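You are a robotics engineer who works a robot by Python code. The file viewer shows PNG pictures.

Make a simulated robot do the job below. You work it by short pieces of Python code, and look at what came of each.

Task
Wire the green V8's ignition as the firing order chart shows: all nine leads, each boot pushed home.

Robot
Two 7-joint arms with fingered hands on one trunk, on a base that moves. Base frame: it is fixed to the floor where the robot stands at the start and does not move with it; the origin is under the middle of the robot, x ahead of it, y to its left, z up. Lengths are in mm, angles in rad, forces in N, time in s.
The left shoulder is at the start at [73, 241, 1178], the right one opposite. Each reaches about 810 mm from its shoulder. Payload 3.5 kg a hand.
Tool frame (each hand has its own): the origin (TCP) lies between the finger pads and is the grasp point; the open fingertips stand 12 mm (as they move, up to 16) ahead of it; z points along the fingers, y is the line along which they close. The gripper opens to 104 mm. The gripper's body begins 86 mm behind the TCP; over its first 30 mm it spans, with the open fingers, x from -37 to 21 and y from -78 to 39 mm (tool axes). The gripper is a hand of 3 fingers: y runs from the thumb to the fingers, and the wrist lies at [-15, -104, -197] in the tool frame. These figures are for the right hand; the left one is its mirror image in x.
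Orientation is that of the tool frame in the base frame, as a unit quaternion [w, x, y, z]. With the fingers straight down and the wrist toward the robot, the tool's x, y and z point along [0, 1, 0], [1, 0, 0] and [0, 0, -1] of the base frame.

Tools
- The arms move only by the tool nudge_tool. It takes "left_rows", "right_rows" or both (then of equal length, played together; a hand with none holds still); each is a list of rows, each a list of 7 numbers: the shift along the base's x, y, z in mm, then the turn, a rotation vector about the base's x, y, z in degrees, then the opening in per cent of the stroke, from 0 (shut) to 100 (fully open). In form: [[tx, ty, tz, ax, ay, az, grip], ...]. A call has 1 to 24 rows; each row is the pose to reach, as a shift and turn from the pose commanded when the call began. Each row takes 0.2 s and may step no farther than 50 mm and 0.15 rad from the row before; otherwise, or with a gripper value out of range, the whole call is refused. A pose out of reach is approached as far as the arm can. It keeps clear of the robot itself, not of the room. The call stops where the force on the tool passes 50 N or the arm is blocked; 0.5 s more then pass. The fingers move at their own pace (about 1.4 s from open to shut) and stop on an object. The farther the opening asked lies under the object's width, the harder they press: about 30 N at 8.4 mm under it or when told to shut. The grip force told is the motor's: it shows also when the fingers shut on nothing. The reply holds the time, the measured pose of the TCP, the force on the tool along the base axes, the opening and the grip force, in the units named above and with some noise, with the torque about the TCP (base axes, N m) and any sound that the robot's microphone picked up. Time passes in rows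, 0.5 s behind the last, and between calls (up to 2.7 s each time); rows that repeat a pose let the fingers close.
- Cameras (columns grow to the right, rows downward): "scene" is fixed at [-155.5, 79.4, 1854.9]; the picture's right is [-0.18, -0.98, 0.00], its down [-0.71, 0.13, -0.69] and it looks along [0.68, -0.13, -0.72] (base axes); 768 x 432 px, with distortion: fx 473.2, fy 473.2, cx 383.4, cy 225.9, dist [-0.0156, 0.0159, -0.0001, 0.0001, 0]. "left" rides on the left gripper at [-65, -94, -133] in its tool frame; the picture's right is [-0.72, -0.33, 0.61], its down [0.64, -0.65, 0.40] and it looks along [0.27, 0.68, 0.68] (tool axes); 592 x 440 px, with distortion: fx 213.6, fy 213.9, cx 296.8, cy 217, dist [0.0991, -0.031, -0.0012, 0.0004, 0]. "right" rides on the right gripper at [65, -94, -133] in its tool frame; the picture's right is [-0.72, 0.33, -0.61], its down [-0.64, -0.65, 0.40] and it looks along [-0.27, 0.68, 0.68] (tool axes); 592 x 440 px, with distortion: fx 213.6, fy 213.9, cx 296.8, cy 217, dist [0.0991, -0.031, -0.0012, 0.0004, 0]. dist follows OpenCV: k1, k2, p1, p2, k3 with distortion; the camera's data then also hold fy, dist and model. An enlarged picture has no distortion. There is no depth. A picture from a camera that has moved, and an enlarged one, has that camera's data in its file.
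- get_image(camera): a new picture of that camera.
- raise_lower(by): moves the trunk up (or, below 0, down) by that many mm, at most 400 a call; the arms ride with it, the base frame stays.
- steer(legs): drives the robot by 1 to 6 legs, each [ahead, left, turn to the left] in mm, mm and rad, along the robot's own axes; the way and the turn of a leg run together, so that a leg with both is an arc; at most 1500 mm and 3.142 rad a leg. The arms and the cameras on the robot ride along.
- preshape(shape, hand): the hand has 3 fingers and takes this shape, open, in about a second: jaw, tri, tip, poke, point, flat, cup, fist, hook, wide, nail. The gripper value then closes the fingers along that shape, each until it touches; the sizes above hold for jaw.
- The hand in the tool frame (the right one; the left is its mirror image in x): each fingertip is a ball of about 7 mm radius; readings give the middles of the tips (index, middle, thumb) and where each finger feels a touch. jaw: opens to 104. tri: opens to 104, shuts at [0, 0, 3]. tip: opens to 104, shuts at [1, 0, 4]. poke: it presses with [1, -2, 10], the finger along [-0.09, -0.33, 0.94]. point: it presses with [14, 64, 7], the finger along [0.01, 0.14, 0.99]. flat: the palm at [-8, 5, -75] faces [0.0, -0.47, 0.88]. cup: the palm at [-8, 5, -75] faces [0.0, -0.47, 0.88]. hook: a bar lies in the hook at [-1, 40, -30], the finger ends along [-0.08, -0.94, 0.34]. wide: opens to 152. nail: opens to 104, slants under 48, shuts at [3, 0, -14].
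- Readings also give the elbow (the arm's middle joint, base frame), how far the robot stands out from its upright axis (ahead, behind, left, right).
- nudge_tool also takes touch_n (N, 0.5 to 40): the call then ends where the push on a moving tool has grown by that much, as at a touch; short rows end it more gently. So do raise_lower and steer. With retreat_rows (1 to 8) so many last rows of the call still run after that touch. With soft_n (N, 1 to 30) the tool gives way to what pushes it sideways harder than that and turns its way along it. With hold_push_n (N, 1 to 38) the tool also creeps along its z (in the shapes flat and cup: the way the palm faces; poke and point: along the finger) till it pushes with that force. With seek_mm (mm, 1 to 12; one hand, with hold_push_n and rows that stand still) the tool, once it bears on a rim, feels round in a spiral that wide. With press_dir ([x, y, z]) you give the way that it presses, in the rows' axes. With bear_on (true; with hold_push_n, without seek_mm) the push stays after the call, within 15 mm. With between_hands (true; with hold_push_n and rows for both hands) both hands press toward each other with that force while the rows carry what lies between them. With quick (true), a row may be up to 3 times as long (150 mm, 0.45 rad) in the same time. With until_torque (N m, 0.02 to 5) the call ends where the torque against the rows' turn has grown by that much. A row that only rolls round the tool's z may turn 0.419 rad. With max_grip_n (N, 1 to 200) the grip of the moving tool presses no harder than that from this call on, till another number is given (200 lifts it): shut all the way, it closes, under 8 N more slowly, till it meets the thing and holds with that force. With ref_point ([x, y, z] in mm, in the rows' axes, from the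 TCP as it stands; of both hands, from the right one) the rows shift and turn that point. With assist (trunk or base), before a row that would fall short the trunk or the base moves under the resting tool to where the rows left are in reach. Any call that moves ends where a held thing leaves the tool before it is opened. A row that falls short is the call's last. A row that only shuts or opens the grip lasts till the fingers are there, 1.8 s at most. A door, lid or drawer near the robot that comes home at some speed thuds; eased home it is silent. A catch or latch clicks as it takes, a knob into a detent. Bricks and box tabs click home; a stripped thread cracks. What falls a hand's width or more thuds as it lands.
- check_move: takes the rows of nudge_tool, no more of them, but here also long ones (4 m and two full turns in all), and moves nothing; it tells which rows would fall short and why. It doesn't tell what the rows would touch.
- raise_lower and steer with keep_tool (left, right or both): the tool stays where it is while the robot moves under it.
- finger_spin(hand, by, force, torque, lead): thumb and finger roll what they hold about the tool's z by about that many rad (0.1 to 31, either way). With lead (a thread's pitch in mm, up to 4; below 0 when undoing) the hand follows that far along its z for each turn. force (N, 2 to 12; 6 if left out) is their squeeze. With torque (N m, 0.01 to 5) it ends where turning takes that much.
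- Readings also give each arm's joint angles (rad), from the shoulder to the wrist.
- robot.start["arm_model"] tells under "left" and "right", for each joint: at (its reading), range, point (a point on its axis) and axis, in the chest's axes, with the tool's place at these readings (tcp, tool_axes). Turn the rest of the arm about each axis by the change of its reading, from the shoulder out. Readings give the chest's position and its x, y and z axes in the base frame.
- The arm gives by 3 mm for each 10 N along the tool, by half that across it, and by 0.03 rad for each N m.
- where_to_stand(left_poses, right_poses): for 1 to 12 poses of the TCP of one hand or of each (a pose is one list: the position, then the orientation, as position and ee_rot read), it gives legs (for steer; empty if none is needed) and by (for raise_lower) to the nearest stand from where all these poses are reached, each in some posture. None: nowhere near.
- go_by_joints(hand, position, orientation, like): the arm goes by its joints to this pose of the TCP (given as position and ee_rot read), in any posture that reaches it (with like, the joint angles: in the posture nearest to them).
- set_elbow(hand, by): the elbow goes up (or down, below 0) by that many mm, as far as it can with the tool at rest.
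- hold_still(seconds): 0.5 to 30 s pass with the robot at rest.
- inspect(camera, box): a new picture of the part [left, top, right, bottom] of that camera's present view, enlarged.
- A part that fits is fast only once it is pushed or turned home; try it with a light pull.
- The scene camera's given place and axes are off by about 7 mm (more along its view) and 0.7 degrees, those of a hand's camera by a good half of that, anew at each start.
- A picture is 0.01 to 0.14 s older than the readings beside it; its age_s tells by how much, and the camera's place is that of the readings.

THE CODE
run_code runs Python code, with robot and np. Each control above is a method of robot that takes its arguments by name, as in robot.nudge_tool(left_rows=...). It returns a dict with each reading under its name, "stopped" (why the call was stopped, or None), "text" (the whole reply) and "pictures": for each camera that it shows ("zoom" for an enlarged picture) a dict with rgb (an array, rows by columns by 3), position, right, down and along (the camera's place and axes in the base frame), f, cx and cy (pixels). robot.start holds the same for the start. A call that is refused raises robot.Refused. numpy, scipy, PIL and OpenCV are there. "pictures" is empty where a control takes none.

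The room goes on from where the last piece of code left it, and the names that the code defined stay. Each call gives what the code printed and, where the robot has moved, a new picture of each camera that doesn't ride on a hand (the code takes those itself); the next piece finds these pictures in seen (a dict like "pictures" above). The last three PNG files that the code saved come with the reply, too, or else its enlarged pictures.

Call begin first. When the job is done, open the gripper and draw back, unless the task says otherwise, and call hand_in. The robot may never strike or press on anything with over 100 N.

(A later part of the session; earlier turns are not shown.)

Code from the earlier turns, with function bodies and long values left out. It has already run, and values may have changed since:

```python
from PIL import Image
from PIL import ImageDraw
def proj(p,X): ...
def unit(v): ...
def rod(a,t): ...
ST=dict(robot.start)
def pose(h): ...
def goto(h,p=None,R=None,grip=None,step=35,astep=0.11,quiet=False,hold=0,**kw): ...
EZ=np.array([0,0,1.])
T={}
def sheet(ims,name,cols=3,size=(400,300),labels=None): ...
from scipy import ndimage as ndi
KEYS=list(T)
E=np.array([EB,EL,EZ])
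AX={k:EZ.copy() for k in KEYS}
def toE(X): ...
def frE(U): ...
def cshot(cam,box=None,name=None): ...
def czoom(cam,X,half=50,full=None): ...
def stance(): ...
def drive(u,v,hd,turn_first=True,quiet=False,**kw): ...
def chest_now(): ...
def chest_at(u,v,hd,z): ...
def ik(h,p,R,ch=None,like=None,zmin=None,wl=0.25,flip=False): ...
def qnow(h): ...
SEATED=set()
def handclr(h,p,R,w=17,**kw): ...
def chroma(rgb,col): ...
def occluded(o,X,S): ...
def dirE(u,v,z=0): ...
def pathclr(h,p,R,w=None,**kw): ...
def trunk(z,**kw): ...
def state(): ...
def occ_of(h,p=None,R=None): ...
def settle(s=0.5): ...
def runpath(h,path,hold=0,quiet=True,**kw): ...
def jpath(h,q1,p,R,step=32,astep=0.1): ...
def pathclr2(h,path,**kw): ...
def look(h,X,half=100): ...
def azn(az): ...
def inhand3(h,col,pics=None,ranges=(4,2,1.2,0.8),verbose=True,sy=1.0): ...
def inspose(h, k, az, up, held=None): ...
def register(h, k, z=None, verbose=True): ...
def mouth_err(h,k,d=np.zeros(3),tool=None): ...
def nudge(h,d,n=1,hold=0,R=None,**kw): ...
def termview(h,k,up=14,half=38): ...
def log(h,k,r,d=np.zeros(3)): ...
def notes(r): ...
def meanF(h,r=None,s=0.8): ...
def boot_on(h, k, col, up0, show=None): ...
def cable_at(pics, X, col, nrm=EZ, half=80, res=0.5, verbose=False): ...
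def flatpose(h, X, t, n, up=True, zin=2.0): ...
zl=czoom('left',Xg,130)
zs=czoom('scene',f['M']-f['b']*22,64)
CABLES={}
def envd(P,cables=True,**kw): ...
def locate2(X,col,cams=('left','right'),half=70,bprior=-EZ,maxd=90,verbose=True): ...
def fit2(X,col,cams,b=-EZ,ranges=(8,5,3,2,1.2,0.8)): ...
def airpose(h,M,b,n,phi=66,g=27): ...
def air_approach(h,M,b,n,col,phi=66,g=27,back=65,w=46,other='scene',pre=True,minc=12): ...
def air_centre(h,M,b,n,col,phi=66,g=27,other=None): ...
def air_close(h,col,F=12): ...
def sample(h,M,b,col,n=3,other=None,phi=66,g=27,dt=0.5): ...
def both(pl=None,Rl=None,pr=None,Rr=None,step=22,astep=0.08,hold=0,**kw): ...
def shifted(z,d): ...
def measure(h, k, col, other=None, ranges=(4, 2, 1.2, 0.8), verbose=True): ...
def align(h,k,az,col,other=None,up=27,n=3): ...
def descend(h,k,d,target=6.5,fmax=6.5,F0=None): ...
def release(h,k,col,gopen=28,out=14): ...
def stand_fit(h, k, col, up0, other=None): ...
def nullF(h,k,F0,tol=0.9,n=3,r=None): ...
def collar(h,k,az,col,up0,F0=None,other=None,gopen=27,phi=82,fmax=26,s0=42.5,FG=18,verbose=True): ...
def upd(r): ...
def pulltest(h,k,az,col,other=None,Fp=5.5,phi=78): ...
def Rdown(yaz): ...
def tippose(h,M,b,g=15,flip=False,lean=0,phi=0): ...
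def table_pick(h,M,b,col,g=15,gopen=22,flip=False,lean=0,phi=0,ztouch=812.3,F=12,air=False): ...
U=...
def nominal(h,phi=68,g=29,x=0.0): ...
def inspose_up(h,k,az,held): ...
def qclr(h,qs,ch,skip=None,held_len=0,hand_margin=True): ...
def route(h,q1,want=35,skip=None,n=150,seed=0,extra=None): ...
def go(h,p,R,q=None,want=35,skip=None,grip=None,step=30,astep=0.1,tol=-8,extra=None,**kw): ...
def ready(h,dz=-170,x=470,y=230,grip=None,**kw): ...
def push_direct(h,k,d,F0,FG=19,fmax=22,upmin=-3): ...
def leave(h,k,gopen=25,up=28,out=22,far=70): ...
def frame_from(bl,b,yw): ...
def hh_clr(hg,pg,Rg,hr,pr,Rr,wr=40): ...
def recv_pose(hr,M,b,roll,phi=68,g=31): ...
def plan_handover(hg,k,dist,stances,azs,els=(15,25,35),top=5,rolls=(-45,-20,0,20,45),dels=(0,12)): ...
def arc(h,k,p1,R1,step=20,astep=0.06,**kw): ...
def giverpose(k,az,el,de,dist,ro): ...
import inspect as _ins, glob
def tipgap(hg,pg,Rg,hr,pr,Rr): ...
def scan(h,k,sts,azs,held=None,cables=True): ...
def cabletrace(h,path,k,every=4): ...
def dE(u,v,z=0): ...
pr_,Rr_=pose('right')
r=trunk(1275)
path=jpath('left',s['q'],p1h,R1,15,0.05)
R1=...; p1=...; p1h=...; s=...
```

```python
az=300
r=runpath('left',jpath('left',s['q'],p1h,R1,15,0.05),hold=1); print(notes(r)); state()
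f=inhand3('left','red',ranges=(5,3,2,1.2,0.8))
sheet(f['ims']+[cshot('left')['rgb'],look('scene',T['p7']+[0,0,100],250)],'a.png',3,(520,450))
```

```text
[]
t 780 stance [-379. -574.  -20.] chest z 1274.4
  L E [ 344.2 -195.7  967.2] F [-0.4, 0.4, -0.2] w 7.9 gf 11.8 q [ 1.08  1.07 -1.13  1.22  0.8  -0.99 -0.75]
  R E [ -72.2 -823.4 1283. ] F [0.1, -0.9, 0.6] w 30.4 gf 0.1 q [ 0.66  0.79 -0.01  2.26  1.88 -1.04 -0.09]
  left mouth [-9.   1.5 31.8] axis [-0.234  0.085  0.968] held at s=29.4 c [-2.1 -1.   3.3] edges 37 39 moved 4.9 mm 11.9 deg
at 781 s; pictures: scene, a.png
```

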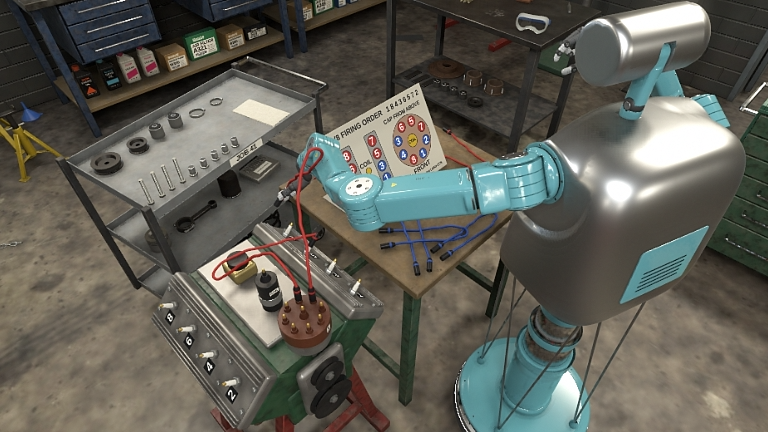

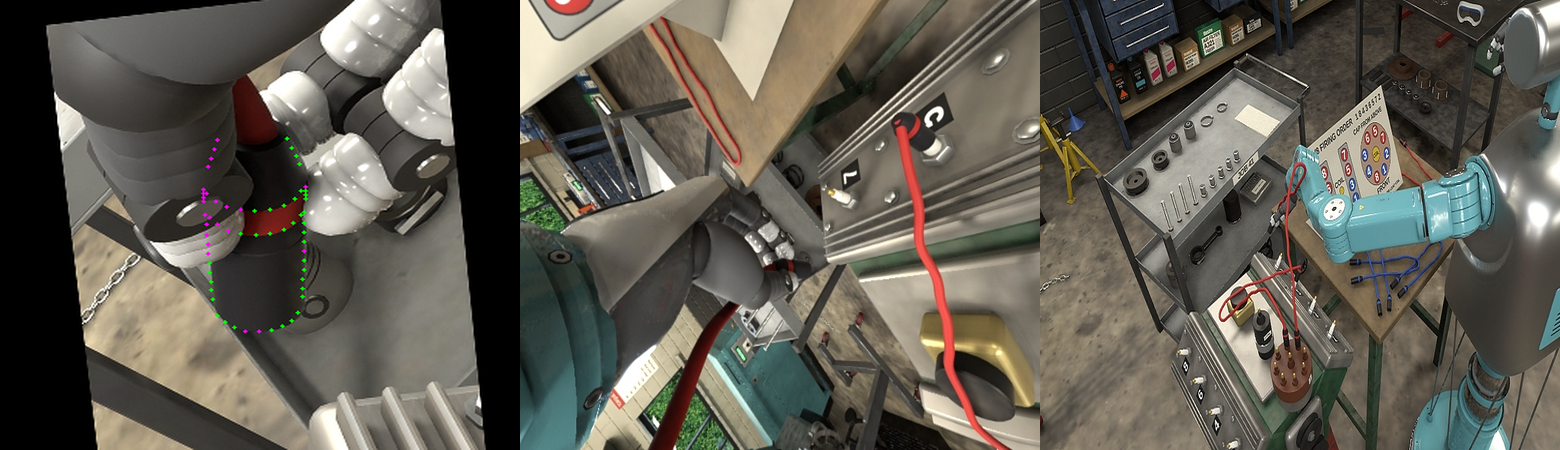

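```python
sheet([look('scene',frE([260,-200,1080]),170),cshot('right')['rgb']],'a.png',2,(760,600))
```

```text
at 781 s; pictures: a.png
```

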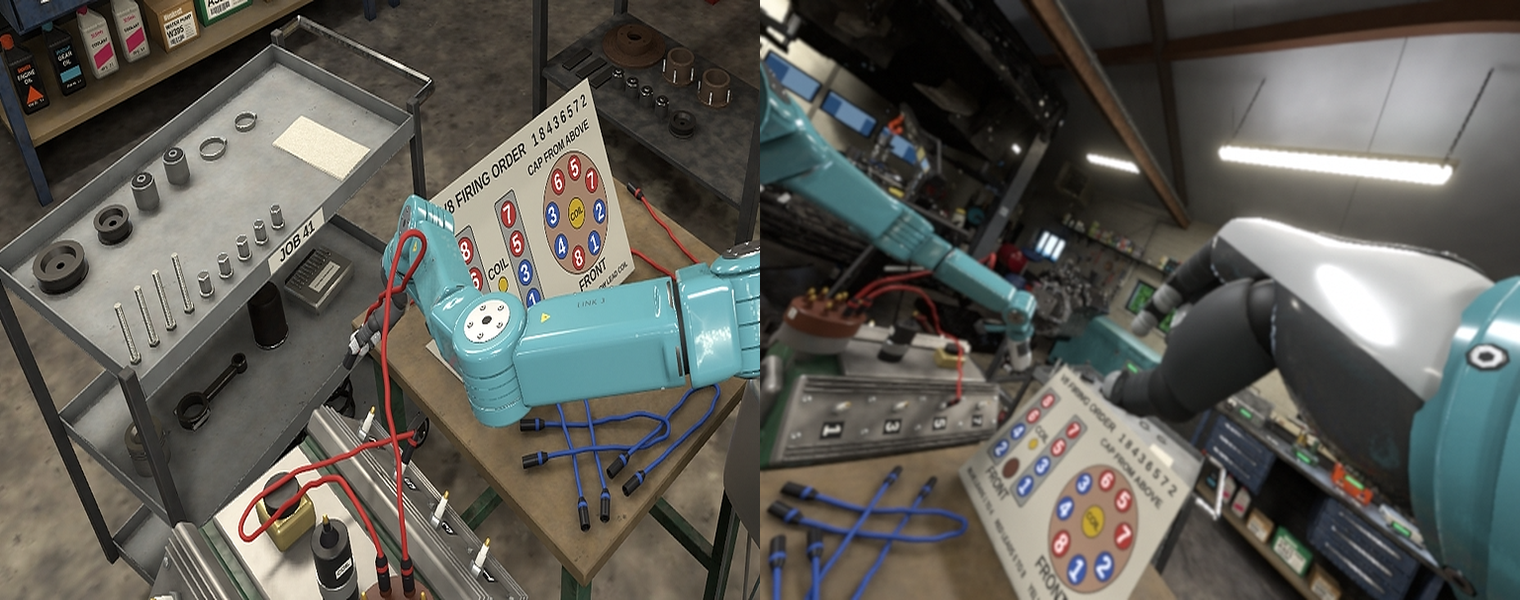

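```python
p,R=inspose('left','p7',az,36); print(pathclr('left',p,R,skip='p7'))
r=goto('left',p,R,step=10,astep=0.04,quiet=True,hold=1); print(notes(r))
f,d,ok=align('left','p7',az,'red','scene'); print(ok); state()
sheet(f['ims']+[np.array(termview('left','p7'))],'a.png',3,(500,500))
```

```text
(np.float64(17.33179576958436), np.float64(550.6023665754868))
[]
  register ['p7'] [-0.79  0.87  0.72]
  register ['p7'] [-0.72 -0.47 -0.78]
  left mouth [-8.3  2.9 33.6] axis [-0.232  0.086  0.969] held at s=31.8 c [-0.9  0.2  2.9] edges 71 75 moved 2.4 mm 0.1 deg
  lateral [ 3.   0.9 -1. ] up 34.0 tilt 0.3
  register [] [0. 0. 0.]
  register ['p7'] [-0.75 -0.38 -0.8 ]
  left mouth [-8.   3.  33.7] axis [-0.227  0.085  0.97 ] held at s=31.0 c [-1.   0.4  3.6] edges 74 77 moved 0.3 mm 0.3 deg
  lateral [ 0.1 -0.1 -0.1] up 27.2 tilt 0.7
True
t 784 stance [-379. -574.  -20.] chest z 1274.4
  L E [ 343.2 -240.2  877.1] F [-1.0, 0.4, -0.3] w 7.8 gf 12.6 q [ 1.1   0.68 -1.18  0.72  0.71 -1.02 -0.74]
  R E [ -72.3 -823.  1283.1] F [0.3, -0.2, 0.7] w 30.4 gf 0.0 q [ 0.66  0.79 -0.01  2.26  1.88 -1.04 -0.09]
at 784 s; pictures: scene, a.png
```

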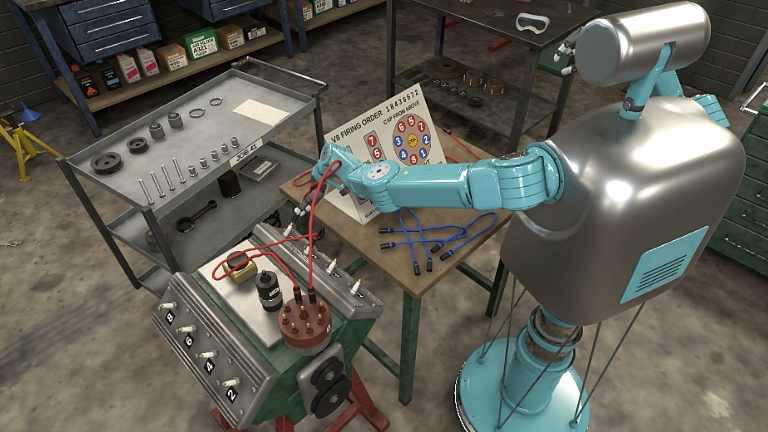

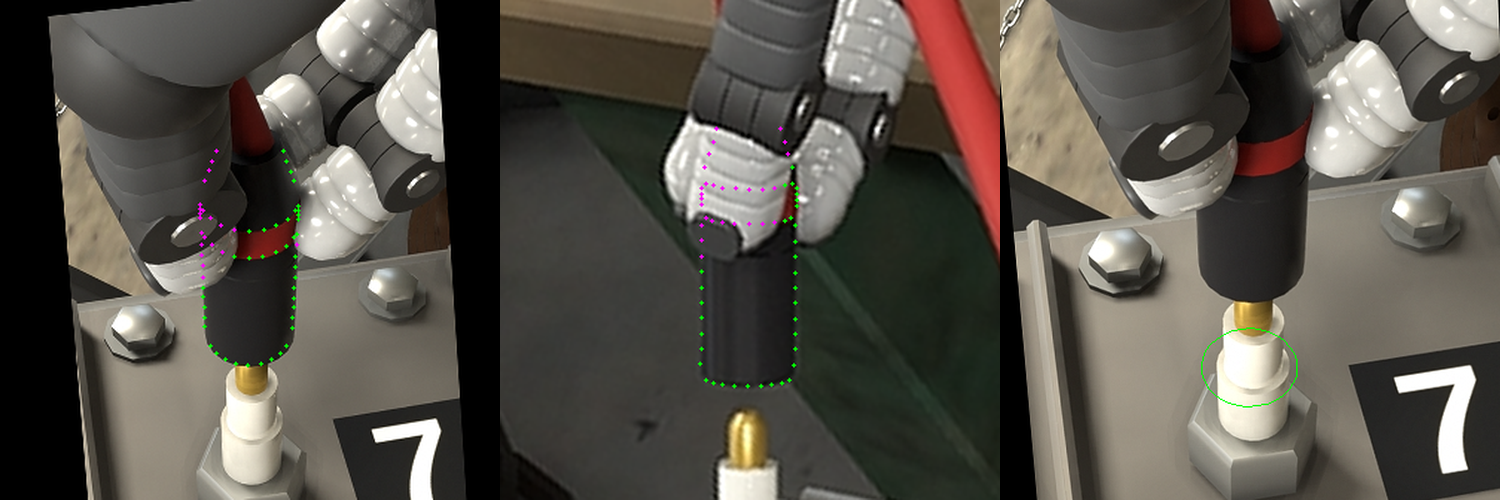

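```python
up,F0=descend('left','p7',d)
ims=[np.array(termview('left','p7'))]
if up<9:
    snap=push_direct('left','p7',d,F0); print('snap',snap)
ims+=[np.array(termview('left','p7')),look('scene',T['p7'],50)]
state(); sheet(ims,'a.png',3,(500,500))
```

```text
up 16.0 lat [-1.3  0.2  0.9] Fax -0.4 Flat [-0.2 -0.2 -0. ] w 7.8  []
  up 11.5 lat [-0.2 -1.  -0.7] Fax -0.3 Flat [ 0.1 -0.1 -0.1] w 7.8  []
  up 7.8 lat [-0.6 -0.5 -0. ] Fax 3.3 Flat [0.1 0.1 0. ] w 7.9  []
  up 6.4 lat [-0.  -0.8 -0.6] Fax 4.3 Flat [ 1.  -0.1 -0.6] w 8.2  []
  grip 7.7 19.4 [[-6.5, 7.3, 4.0], [6.0, 6.4, 2.7], [0.5, -7.3, 2.8]]
  up 5.5 lat [ 0.4  0.1 -0.2] Fax 9.0 Flat [-1.  -0.5  0.1] w 7.7  []
  up 4.6 lat [ 0.5 -0.1 -0.4] Fax 12.3 Flat [-1.6 -0.   0.9] w 7.7  []
  up 3.4 lat [ 1.1 -0.1 -0.7] Fax 15.5 Flat [-2.  -0.4  0.8] w 7.7  []
  HEARD snap
  up -1.2 lat [ 0.1 -0.3 -0.3] Fax 14.5 Flat [-0.1  0.5  0.4] w 7.7  [('heard', 'snap')]
   [[-6.1, 6.5, 4.5], [6.6, 5.5, 3.4], [0.0, -6.8, 2.7]] 18.9
snap True
t 796 stance [-379. -574.  -20.] chest z 1275.4
  L E [ 342.8 -220.9  858.5] F [5.0, -1.1, 0.3] w 7.2 gf 19.3 q [ 1.07  0.66 -1.16  0.61  0.73 -0.93 -0.8 ]
  R E [ -71.9 -823.  1283.3] F [-0.3, -0.5, 0.5] w 30.4 gf 0.1 q [ 0.66  0.79 -0.01  2.26  1.88 -1.04 -0.09]
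at 796 s; pictures: scene, a.png
```

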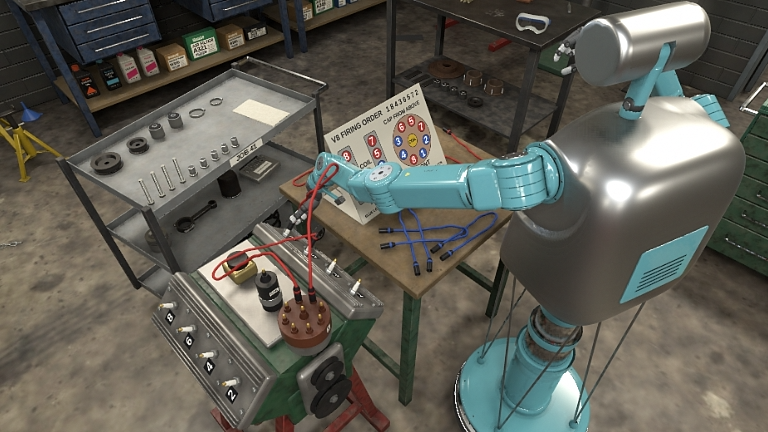

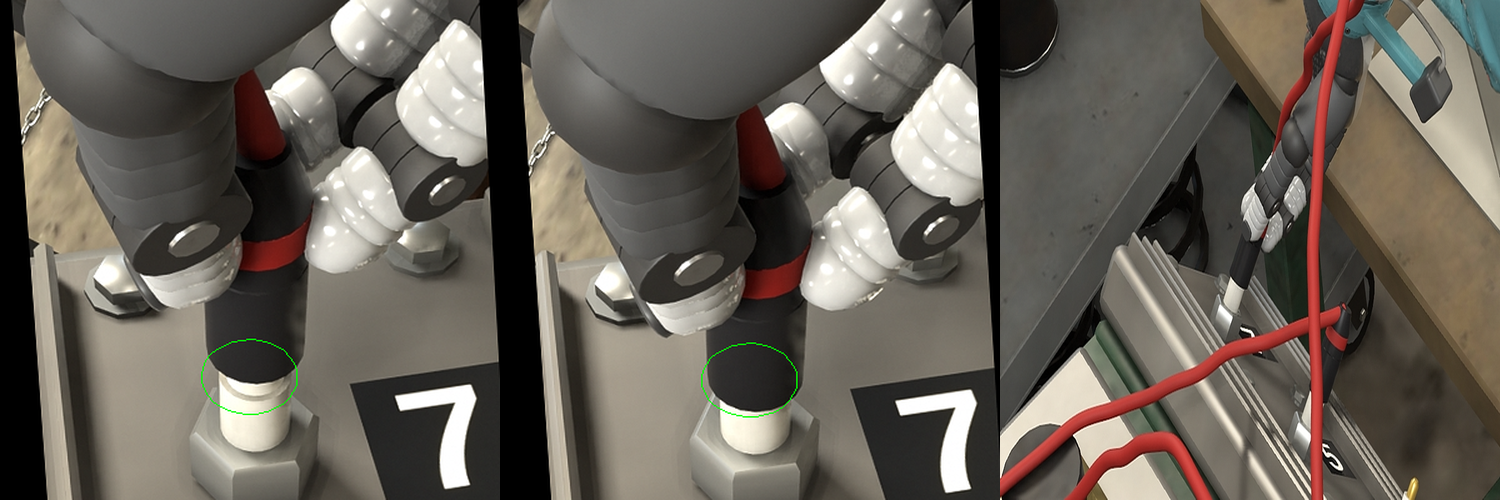

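```python
r=goto('left',grip=26,quiet=True); SEATED.add('p7')
f=stand_fit('left','p7','red',0.8,'scene')
pt,Rt=pose('left'); a=AX['p7']; nl=unit(Rt[:,2]-a*(Rt[:,2]@a)); print(E@nl)
wps=[pt+a*26-nl*16, pt+a*40-nl*45, pt+a*40-nl*45+dE(-60,-20,50), pt+a*40-nl*45+dE(-170,-70,120)]
for w_ in wps: print(toE(w_).round(),np.round(handclr('left',w_,Rt,28)),np.round(handclr('left',w_,Rt,28,skip='p7')), ik('left',w_,Rt)['score'])
sheet(f['ims'],'a.png',2,(500,500))
```

```text
standing: up -0.9 tilt [ 1.   0.5 -0.2] edges 85 97
[0.647 0.539 0.539]
[ 333. -248.  868.] [12. 18.] [34. 18.] 0.4496816296016351
[ 315. -273.  863.] [9. 5.] [9. 5.] 0.44956801782977246
[ 255. -293.  913.] [14. 17.] [14. 17.] 0.44918880144557294
[ 145. -343.  983.] [119. 148.] [119. 148.] 0.35909720097384207
at 798 s; pictures: scene, a.png
```

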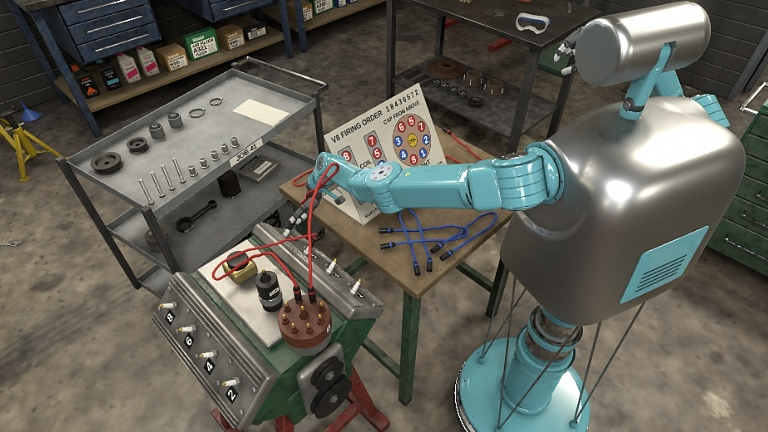

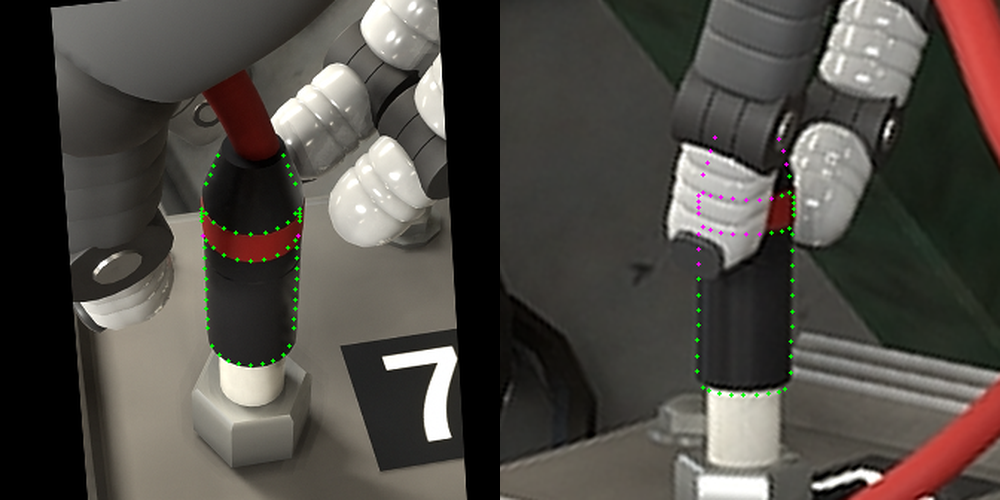

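```python
def linclr(h,wps,R,w=28,**kw):
    out=[]; p0=pose(h)[0]
    for w_ in wps:
        out.append(np.min([handclr(h,p0+(w_-p0)*t,R,w,**kw) for t in np.linspace(0.15,1,7)],0).round().tolist()); p0=w_
    return out
w1=pt+a*18-nl*12; w2=w1+dE(-30,-3,8); w3=w2+dE(-25,-5,65); w4=w3+dE(-120,-60,70)
c=linclr('left',[w1,w2,w3,w4],Rt,skip='p7'); print(c)
if min(min(x) for x in c)>14:
    for w_ in (w1,w2,w3): r=goto('left',w_,Rt,step=10,quiet=True); print(notes(r),ST['left_contact_force'],ST['left_touch'])
sheet([look('scene',frE([260,-200,1000]),170),cshot('left')['rgb']],'a.png',2,(760,600))
```

```text
[[42.0, 22.0], [35.0, 24.0], [37.0, 34.0], [44.0, 43.0]]
[] [0.0, 0.5, -0.9] None
[] [-0.1, 0.1, -0.3] None
[] [0.5, 0.0, -0.6] None
at 802 s; pictures: scene, a.png
```

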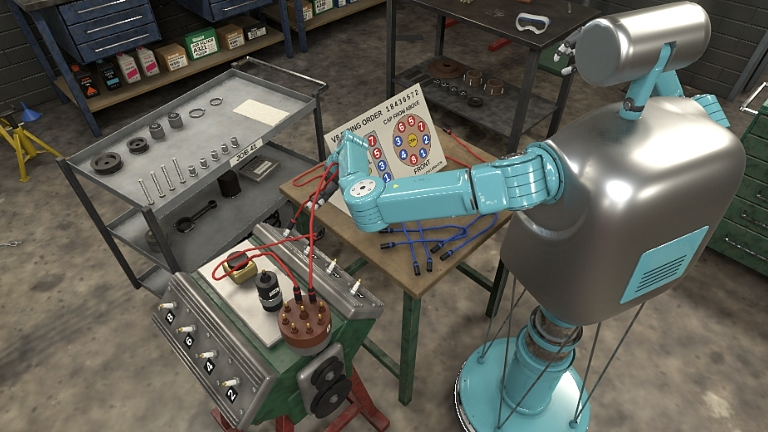

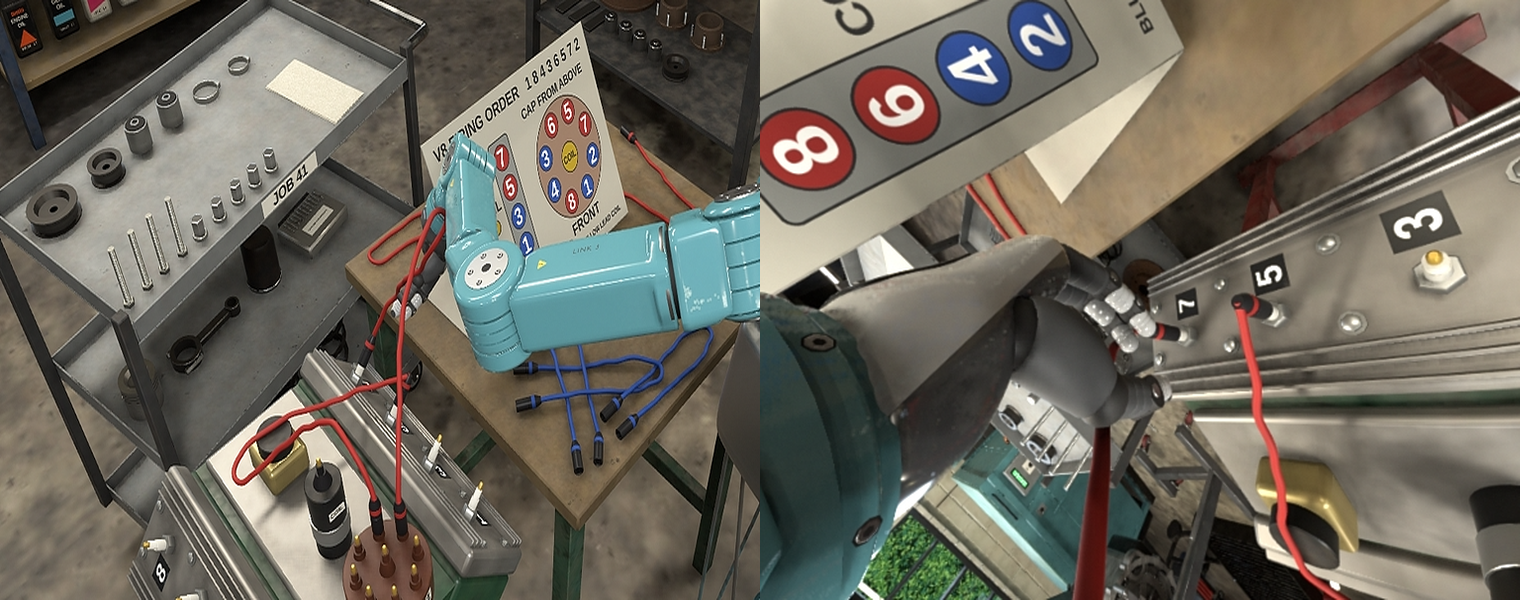

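```python
w4=w3+dE(-90,-70,20); w5=w4+dE(-70,-90,60)
c=linclr('left',[w4,w5],Rt,skip='p7'); print(c,[ik('left',w_,Rt)['score'] for w_ in (w4,w5)])
ims=[]
for w_ in (w4,w5):
    r=goto('left',w_,Rt,step=14,quiet=True); print(notes(r),ST['left_contact_force'],ST['left_touch']); ims+=[look('scene',frE([220,-220,1000]),170),cshot('left')['rgb']]
state(); sheet(ims,'a.png',2,(640,480))
```

```text
[[38.0, 37.0], [81.0, 108.0]] [np.float64(0.4103959642104912), np.float64(0.337542027588396)]
[] [0.2, -0.1, -0.5] None
[] [-0.4, 0.2, -0.1] None
t 807 stance [-379. -574.  -20.] chest z 1275.9
  L E [ 119.3 -407.3 1018.2] F [-0.4, 0.2, -0.1] w 27.8 gf 0.1 q [ 1.18  0.85 -1.27  2.1   0.78 -1.97  0.08]
  R E [ -70.8 -823.2 1283.9] F [-0.1, 0.9, 1.2] w 30.4 gf 0.1 q [ 0.66  0.79 -0.01  2.26  1.88 -1.04 -0.09]
at 807 s; pictures: scene, a.png
```

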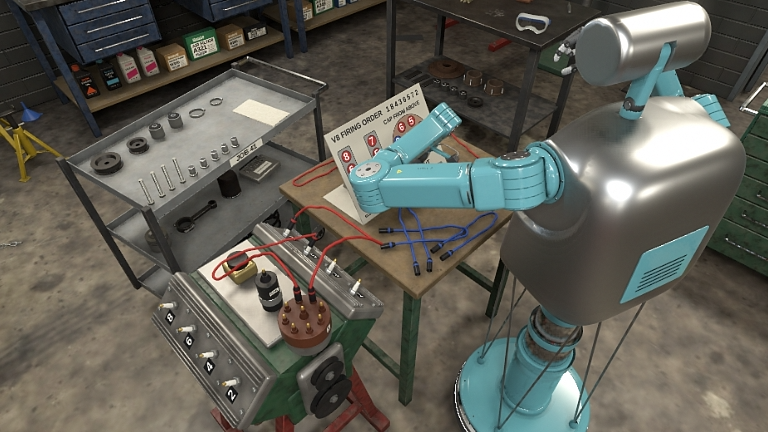

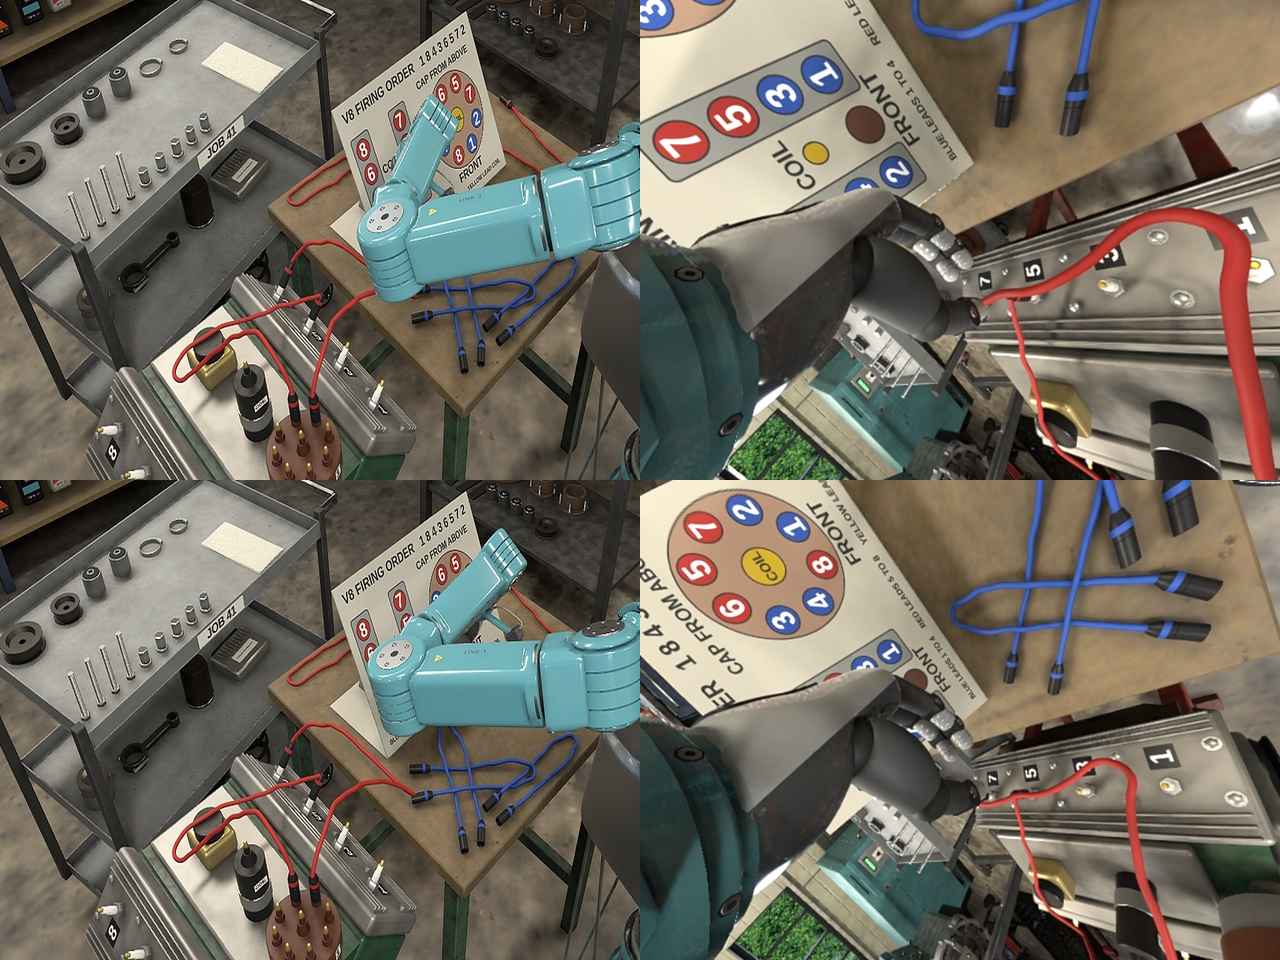

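```python
pt,Rt=pose('left'); r=goto('left',pt+dE(-20,-30,130),Rt,step=25,quiet=True); settle(8)
X=frE([150,-220,920])
sheet([look('scene',X,200),look('left',X,260)],'a.png',2,(760,600)); state()
```

```text
t 817 stance [-379. -574.  -20.] chest z 1274.1
  L E [ 100.5 -441.  1146.8] F [-0.5, 0.8, 0.5] w 27.8 gf 0.1 q [ 1.81  0.78 -1.54  2.11  1.3  -2.02  0.26]
  R E [ -70.8 -823.  1284.1] F [-1.3, -0.7, 0.5] w 30.4 gf 0.1 q [ 0.67  0.8  -0.01  2.26  1.88 -1.04 -0.08]
at 817 s; pictures: scene, a.png
```

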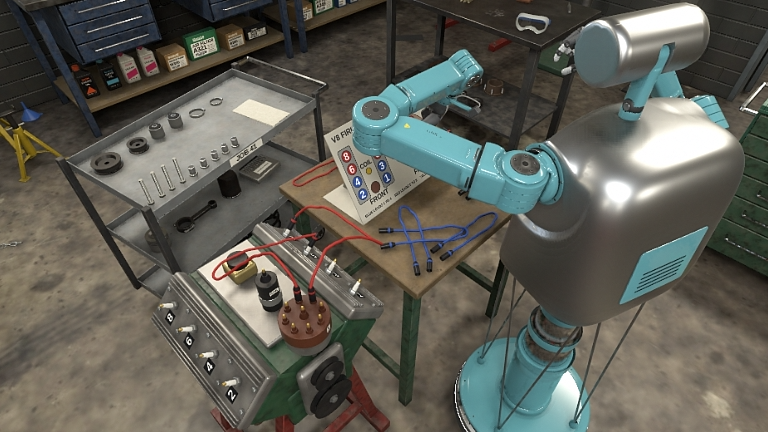

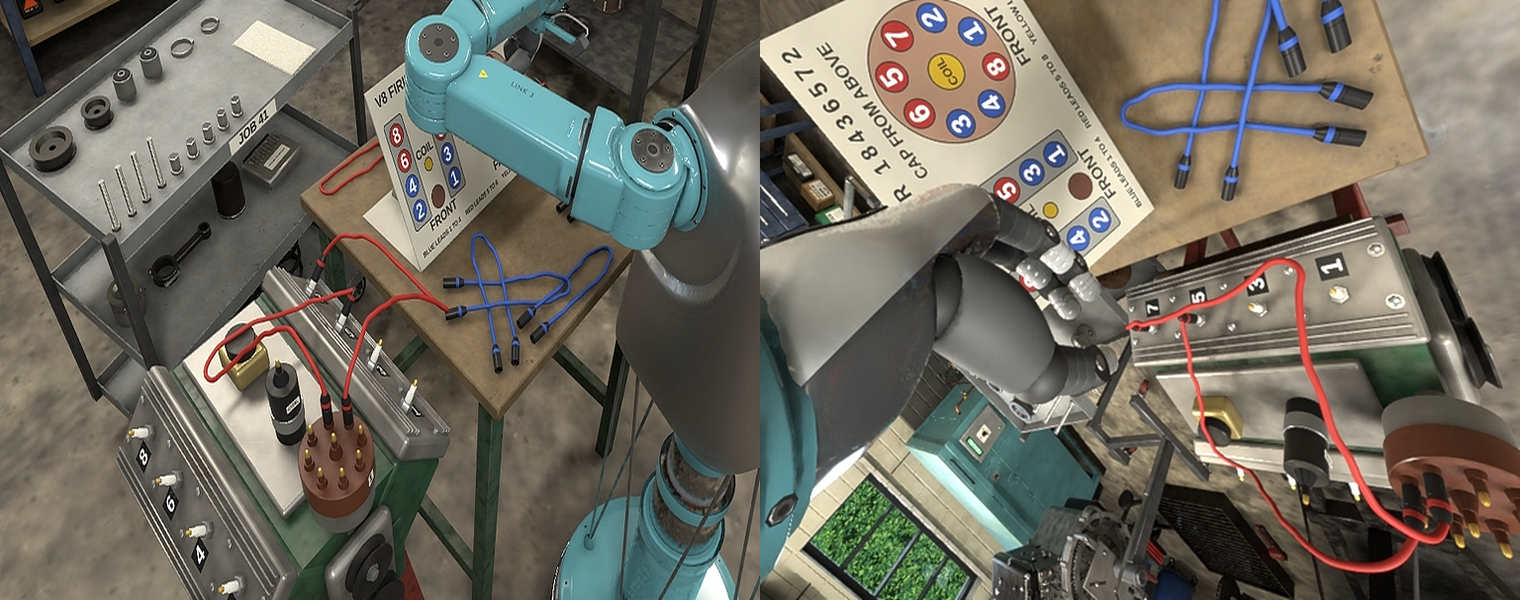

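```python
src='''
from scipy.spatial import cKDTree
def hull(pics,cols,lo,hi,res=4,tol=3.0,need=2,thr=0.2):
    g=[np.arange(a,b+.1,res) for a,b in zip(lo,hi)]; U=np.stack(np.meshgrid(*g,indexing='ij'),-1).reshape(-1,3); P=frE(U)
    ok=np.ones(len(P),bool); cnt=np.zeros(len(P),int); occ=np.r_[occ_of('left'),occ_of('right')]
    for pic in pics:
        m=np.zeros(pic['rgb'].shape[:2],bool)
        for c in cols: m|=chroma(pic['rgb'],c)>thr
        D=ndi.distance_transform_edt(~m); I=np.where(ok)[0]; Q=P[I]; dz=(Q-pic['position'])@pic['along']; rr=np.linalg.norm(Q-pic['position'],axis=1)
        uv=proj(pic,Q); H,W=m.shape; ins=(dz>0.45*rr)&(uv[:,0]>0)&(uv[:,0]<W-1)&(uv[:,1]>0)&(uv[:,1]<H-1)
        d=np.full(len(I),1e3); d[ins]=D[uv[ins,1].round().astype(int),uv[ins,0].round().astype(int)]*dz[ins]/pic['f']
        hit=ins&(d<tol); cnt[I[hit]]+=1; miss=ins&~hit
        if len(pics)>need:
            J=np.where(miss)[0]; so=pic.get('occ')
            if so is not None and len(J): miss[J[occluded(pic['position'],Q[J],so)]]=False
        ok[I[miss]]=False
    return U[ok&(cnt>=need)]
def showcloud(Us,lo,hi,s=1.3):
    ims=[]
    for a,b in ((1,0),(0,2),(1,2)):
        W=int((hi[a]-lo[a])*s)+1; H=int((hi[b]-lo[b])*s)+1; im=Image.new('RGB',(W,H),'white'); d=ImageDraw.Draw(im)
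        fx=(lambda U:(hi[a]-U[...,a])*s) if a==1 else (lambda U:(U[...,a]-lo[a])*s); fy=lambda U:(hi[b]-U[...,b])*s
        for x in range(int(np.ceil(lo[a]/50))*50,int(hi[a]),50): X=fx(np.eye(3)[a]*x); d.line([X,0,X,H],fill=(220,220,220)); d.text((X+2,2),'uvz'[a]+str(x),fill=0)
        for y in range(int(np.ceil(lo[b]/50))*50,int(hi[b]),50): Y=fy(np.eye(3)[b]*y); d.line([0,Y,W,Y],fill=(220,220,220)); d.text((2,Y+2),'uvz'[b]+str(y),fill=0)
        for U,c in Us:
            for x,y in zip(fx(U),fy(U)): d.ellipse([x-1.5,y-1.5,x+1.5,y+1.5],fill=c)
        for k in KEYS: x,y=fx(toE(T[k])),fy(toE(T[k])); d.ellipse([x-3,y-3,x+3,y+3],outline=(0,140,0))
        ims.append(im)
    W=sum(i.size[0] for i in ims)+20; out=Image.new('RGB',(W,max(i.size[1] for i in ims)),'grey'); x=0
    for i in ims: out.paste(i,(x,0)); x+=i.size[0]+10
    return out
'''
from PIL import ImageDraw
open('lib_hull.py','w').write(src); exec(src)
X=frE([170,-150,930]); zl=czoom('left',X,330); zs=czoom('scene',X,230)
lo,hi=(-30,-380,850),(420,150,1080)
U=hull([zl,zs],['red'],lo,hi,res=4,tol=1.5); print(len(U))
showcloud([(U,(200,0,0))],lo,hi,1.0).save('a.png')
```

```text
Traceback (most recent call last):
  File "code156", line 35, in <module>
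    X=frE([170,-150,930]); zl=czoom('left',X,330); zs=czoom('scene',X,230)
                              ~~~~~^^^^^^^^^^^^^^
  File "code20", line 10, in czoom
    return cshot(cam,[int(round(t)) for t in (cx-half,cy-half*.75,cx+half,cy+half*.75)])
  File "code17", line 20, in cshot
    z=shot(cam,name,box)
  File "code2", line 6, in shot
    r=robot.inspect(camera=cam,box=box); p=r['pictures']['zoom']
Refused: -68 is not a number from 0 to 592
at 817 s; pictures: none, as the robot has not moved
```

```python
zl=czoom('left',X,220); zs=czoom('scene',X,130)
lo,hi=(-30,-380,850),(420,150,1080)
U=hull([zl,zs],['red'],lo,hi,res=4,tol=1.5); print(len(U))
showcloud([(U,(200,0,0))],lo,hi,1.0).save('a.png')
```

```text
12518
at 817 s; pictures: a.png
```

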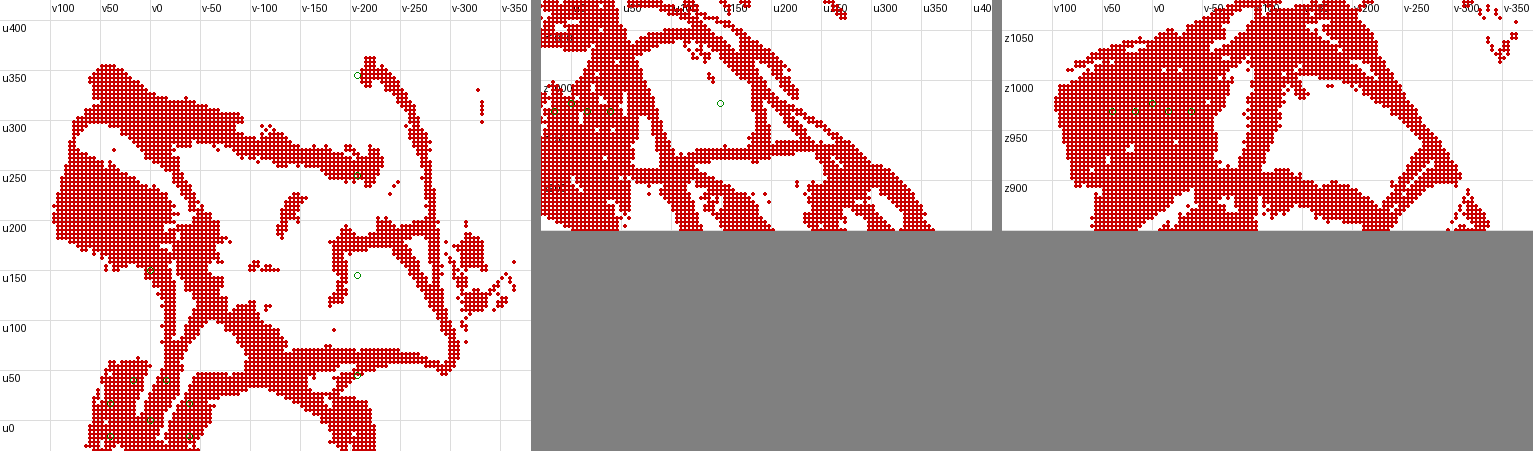

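```python
Xa=frE([110,-290,920]); pics=[czoom('left',Xa,70),czoom('scene',Xa,64)]
P1=cable_at(pics,frE([100,-290,920]),'red',nrm=dirE(1,0,0),half=40,verbose=True); P2=cable_at(pics,frE([135,-290,920]),'red',nrm=dirE(1,0,0),half=40,verbose=True)
t_=unit(P2-P1); Xg=(P1+P2)/2; print(toE(Xg),E@t_)
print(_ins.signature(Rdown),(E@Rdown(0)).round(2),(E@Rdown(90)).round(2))
for ya in (-120,-90,-60,60,90,120):
    R_=Rdown(ya); o=[]
    for P_ in (Xg,Xg+dE(60,80,190),frE([310,-70,1040])):
        s=ik('left',P_,R_,zmin=1000); o.append(s and (round(float(s['score']),2),s['q'].round(1).tolist()))
    print(ya,o, np.round(handclr('left',Xg,R_,40)))
```

```text
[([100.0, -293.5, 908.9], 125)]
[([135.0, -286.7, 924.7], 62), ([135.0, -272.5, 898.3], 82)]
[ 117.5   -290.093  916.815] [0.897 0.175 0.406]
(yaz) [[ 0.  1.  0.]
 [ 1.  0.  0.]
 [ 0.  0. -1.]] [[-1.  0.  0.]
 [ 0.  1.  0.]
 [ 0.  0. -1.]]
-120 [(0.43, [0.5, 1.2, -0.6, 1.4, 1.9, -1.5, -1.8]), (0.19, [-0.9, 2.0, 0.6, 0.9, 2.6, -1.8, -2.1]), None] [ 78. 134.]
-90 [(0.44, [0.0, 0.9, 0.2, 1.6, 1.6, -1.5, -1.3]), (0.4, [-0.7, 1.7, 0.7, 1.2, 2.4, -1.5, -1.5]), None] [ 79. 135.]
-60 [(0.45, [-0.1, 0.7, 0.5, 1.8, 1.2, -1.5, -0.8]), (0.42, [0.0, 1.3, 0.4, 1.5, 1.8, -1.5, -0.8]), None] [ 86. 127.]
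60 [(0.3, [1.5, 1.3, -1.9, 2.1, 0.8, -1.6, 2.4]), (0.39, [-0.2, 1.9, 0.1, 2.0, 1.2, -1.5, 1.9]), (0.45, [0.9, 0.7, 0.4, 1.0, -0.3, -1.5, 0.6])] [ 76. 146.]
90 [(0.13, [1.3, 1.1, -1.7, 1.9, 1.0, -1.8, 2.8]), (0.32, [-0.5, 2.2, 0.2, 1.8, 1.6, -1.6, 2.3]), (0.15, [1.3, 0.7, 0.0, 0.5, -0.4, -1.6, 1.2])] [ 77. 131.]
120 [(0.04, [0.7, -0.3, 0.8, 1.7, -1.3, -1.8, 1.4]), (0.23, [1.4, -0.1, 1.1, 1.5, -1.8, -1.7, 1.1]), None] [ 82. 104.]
at 817 s; pictures: 1555_zoom.png, 1557_zoom.png
```

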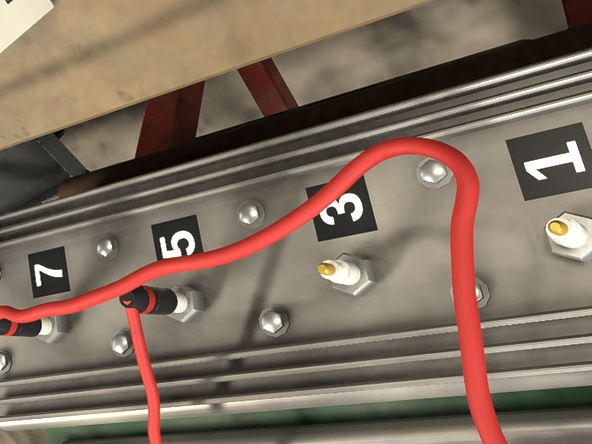

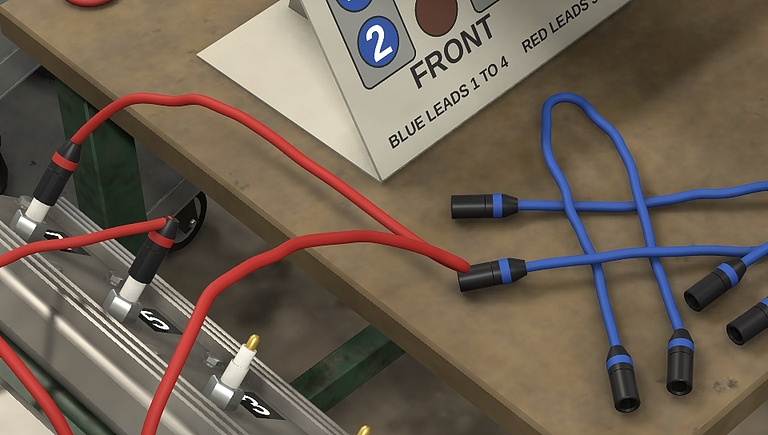

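```python
Xa=frE([60,-250,950]); pics=[czoom('left',Xa,90),czoom('scene',Xa,64)]
Pc={}
for v_ in (-285,-265,-245,-225,-200):
    Pc[v_]=cable_at(pics,frE([60,v_,950]),'red',nrm=dirE(0,1,0),half=70,verbose=True)
sheet([p['rgb'] for p in pics],'a.png',2,(500,375))
```

```text
[([54.3, -285.0, 932.1], 107), ([113.6, -285.0, 905.7], 137), ([129.2, -285.0, 923.3], 68)]
[([60.7, -265.0, 956.9], 132)]
[([64.9, -245.0, 971.7], 83), ([62.2, -245.0, 990.0], 96)]
[([64.2, -225.0, 988.2], 104), ([56.9, -225.0, 1018.1], 33)]
[([63.0, -200.0, 1005.4], 100)]
at 817 s; pictures: a.png
```

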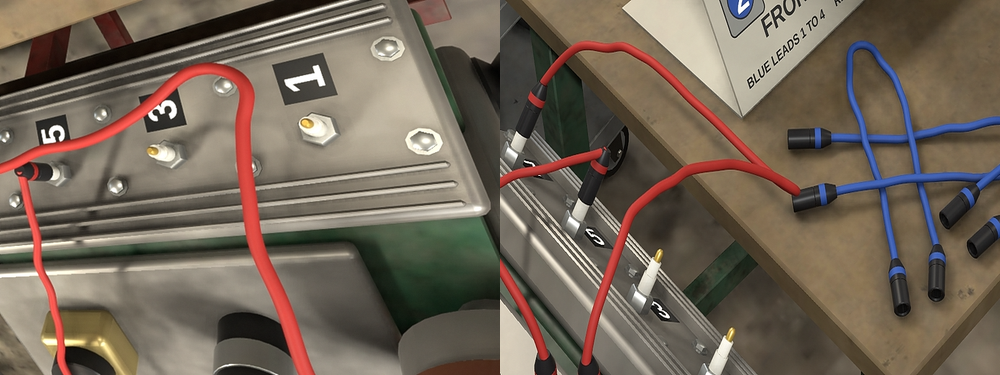

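```python
Xg=Pc[-265]; z_=dirE(0,0.45,-0.89); y_=dirE(1,-0.15,0); y_=unit(y_-z_*(y_@z_)); Rg=np.array([np.cross(y_,z_),y_,z_]).T
pg=Xg-z_*2.5
way=[(frE([130,-230,1050]),rod(EZ,np.radians(15))),(frE([200,-135,1085]),rod(EZ,np.radians(45))),(frE([245,-75,1055]),rod(EZ,np.radians(62)))]
for P_,Q_ in [(pg-z_*70,np.eye(3)),(pg,np.eye(3))]+way:
    s=ik('left',P_,Q_@Rg,zmin=1000); print(s and (round(float(s['score']),2),s['q'].round(1).tolist()),np.round(handclr('left',P_,Q_@Rg,40)))
r=go('left',pg-z_*70,Rg,grip=40); 
pics=[czoom('left',Xg,70),czoom('scene',Xg,64)]; Xg2=cable_at(pics,Xg,'red',nrm=dirE(0,1,0),half=25,verbose=True)
sheet([p['rgb'] for p in pics],'a.png',2,(500,375))
```

```text
None [183. 249.]
(0.13, [-0.3, 0.7, 0.2, 2.5, 0.1, -1.7, 0.3]) [113. 196.]
(0.32, [0.2, 1.5, -0.3, 2.3, 0.8, -1.6, 1.0]) [171. 217.]
(0.42, [1.1, 0.1, 0.9, 1.7, -1.1, -1.5, -0.5]) [139. 197.]
(0.43, [1.1, 0.4, 0.8, 1.1, -1.1, -1.5, 0.1]) [117. 175.]
Traceback (most recent call last):
  File "code160", line 6, in <module>
    r=go('left',pg-z_*70,Rg,grip=40);
RuntimeError: no IK
at 817 s; pictures: none, as the robot has not moved
```

```python
u0,v0,hd0=stance()
for zt in (1340,1400,1450):
  for lean in (0,20):
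    Rg2=rod(dirE(0,1,0),np.radians(-lean))@Rg; z2=Rg2[:,2]; o=[]; q=None
    for P_,Q_ in [(Xg-z2*72,np.eye(3)),(Xg-z2*2.5,np.eye(3))]+way:
        s=ik('left',P_,Q_@Rg2,chest_at(u0,v0,hd0,zt),zmin=1000,like=q,wl=0.1); q=s and s['q']; o.append(s and (round(float(s['score']),2),s['q'].round(1).tolist()[4:]))
    print(zt,lean,(E@z2).round(2),o)
```

```text
1340 0 [ 0.    0.45 -0.89] [(0.18, [0.0, -1.8, 0.3]), (0.3, [0.0, -1.5, 0.4]), (0.33, [0.6, -1.6, 1.0]), (0.28, [-0.9, -1.5, -0.2]), (0.37, [-0.7, -1.5, 0.4])]
1340 20 [ 0.31  0.45 -0.84] [None, (0.31, [-0.5, -1.2, 0.8]), (0.29, [-0.2, -1.6, 0.6]), (0.37, [-0.7, -1.5, 0.2]), (0.38, [-0.7, -1.5, 0.6])]
1400 0 [ 0.    0.45 -0.89] [(0.35, [-0.0, -1.6, 0.5]), (0.42, [-0.1, -1.3, 0.6]), (0.38, [0.4, -1.5, 0.9]), (0.35, [0.7, -1.6, 1.1]), (0.13, [-0.1, -1.4, 0.7])]
1400 20 [ 0.31  0.45 -0.84] [(0.29, [-0.6, -1.3, 0.8]), (0.42, [-0.6, -1.1, 1.0]), (0.42, [-0.3, -1.4, 0.7]), (0.39, [-0.6, -1.5, 0.6]), (0.38, [-0.3, -1.5, 1.0])]
1450 0 [ 0.    0.45 -0.89] [(0.45, [-0.1, -1.4, 0.6]), (0.42, [-0.1, -1.2, 0.6]), (0.42, [0.0, -1.5, 0.5]), (0.38, [-0.4, -1.6, 0.3]), None]
1450 20 [ 0.31  0.45 -0.84] [(0.45, [-0.6, -1.2, 1.0]), (0.42, [-0.7, -1.1, 1.1]), (0.42, [-0.4, -1.3, 0.8]), (0.4, [-0.4, -1.5, 0.9]), (0.12, [0.0, -1.3, 1.3])]
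at 817 s; pictures: none, as the robot has not moved
```

```python
CABLES['7']=frE(np.array([[16,-40,997],[25,-60,1035],[45,-120,1045],[63,-200,1005],[61,-265,957],[55,-298,905],[100,-293,909],[135,-287,925],[250,-275,935],[320,-250,905],[345,-228,865]],float))
r=trunk(1400); Rg=rod(dirE(0,1,0),np.radians(-20))@Rg; z_=Rg[:,2]
r=go('left',Xg-z_*72,Rg,grip=40); 
pics=[czoom('left',Xg,70),czoom('scene',Xg,64)]; Xg2=cable_at(pics,Xg,'red',nrm=dirE(0,1,0),half=25,verbose=True); state()
sheet([p['rgb'] for p in pics],'a.png',2,(500,375))
```

```text
[([59.3, -265.0, 956.3], 174)]
t 822 stance [-379. -574.  -20.] chest z 1402.1
  L E [  39.4 -297.5 1018.9] F [0.4, 0.2, 0.6] w 41.4 gf 0.2 q [ 1.06  1.22 -2.14  2.34 -0.25 -1.74  1.76]
  R E [ -70.1 -822.2 1409.7] F [-1.0, 0.7, 0.8] w 30.4 gf 0.0 q [ 0.65  0.77 -0.06  2.18  1.87 -1.05 -0.13]
at 822 s; pictures: scene, a.png
```

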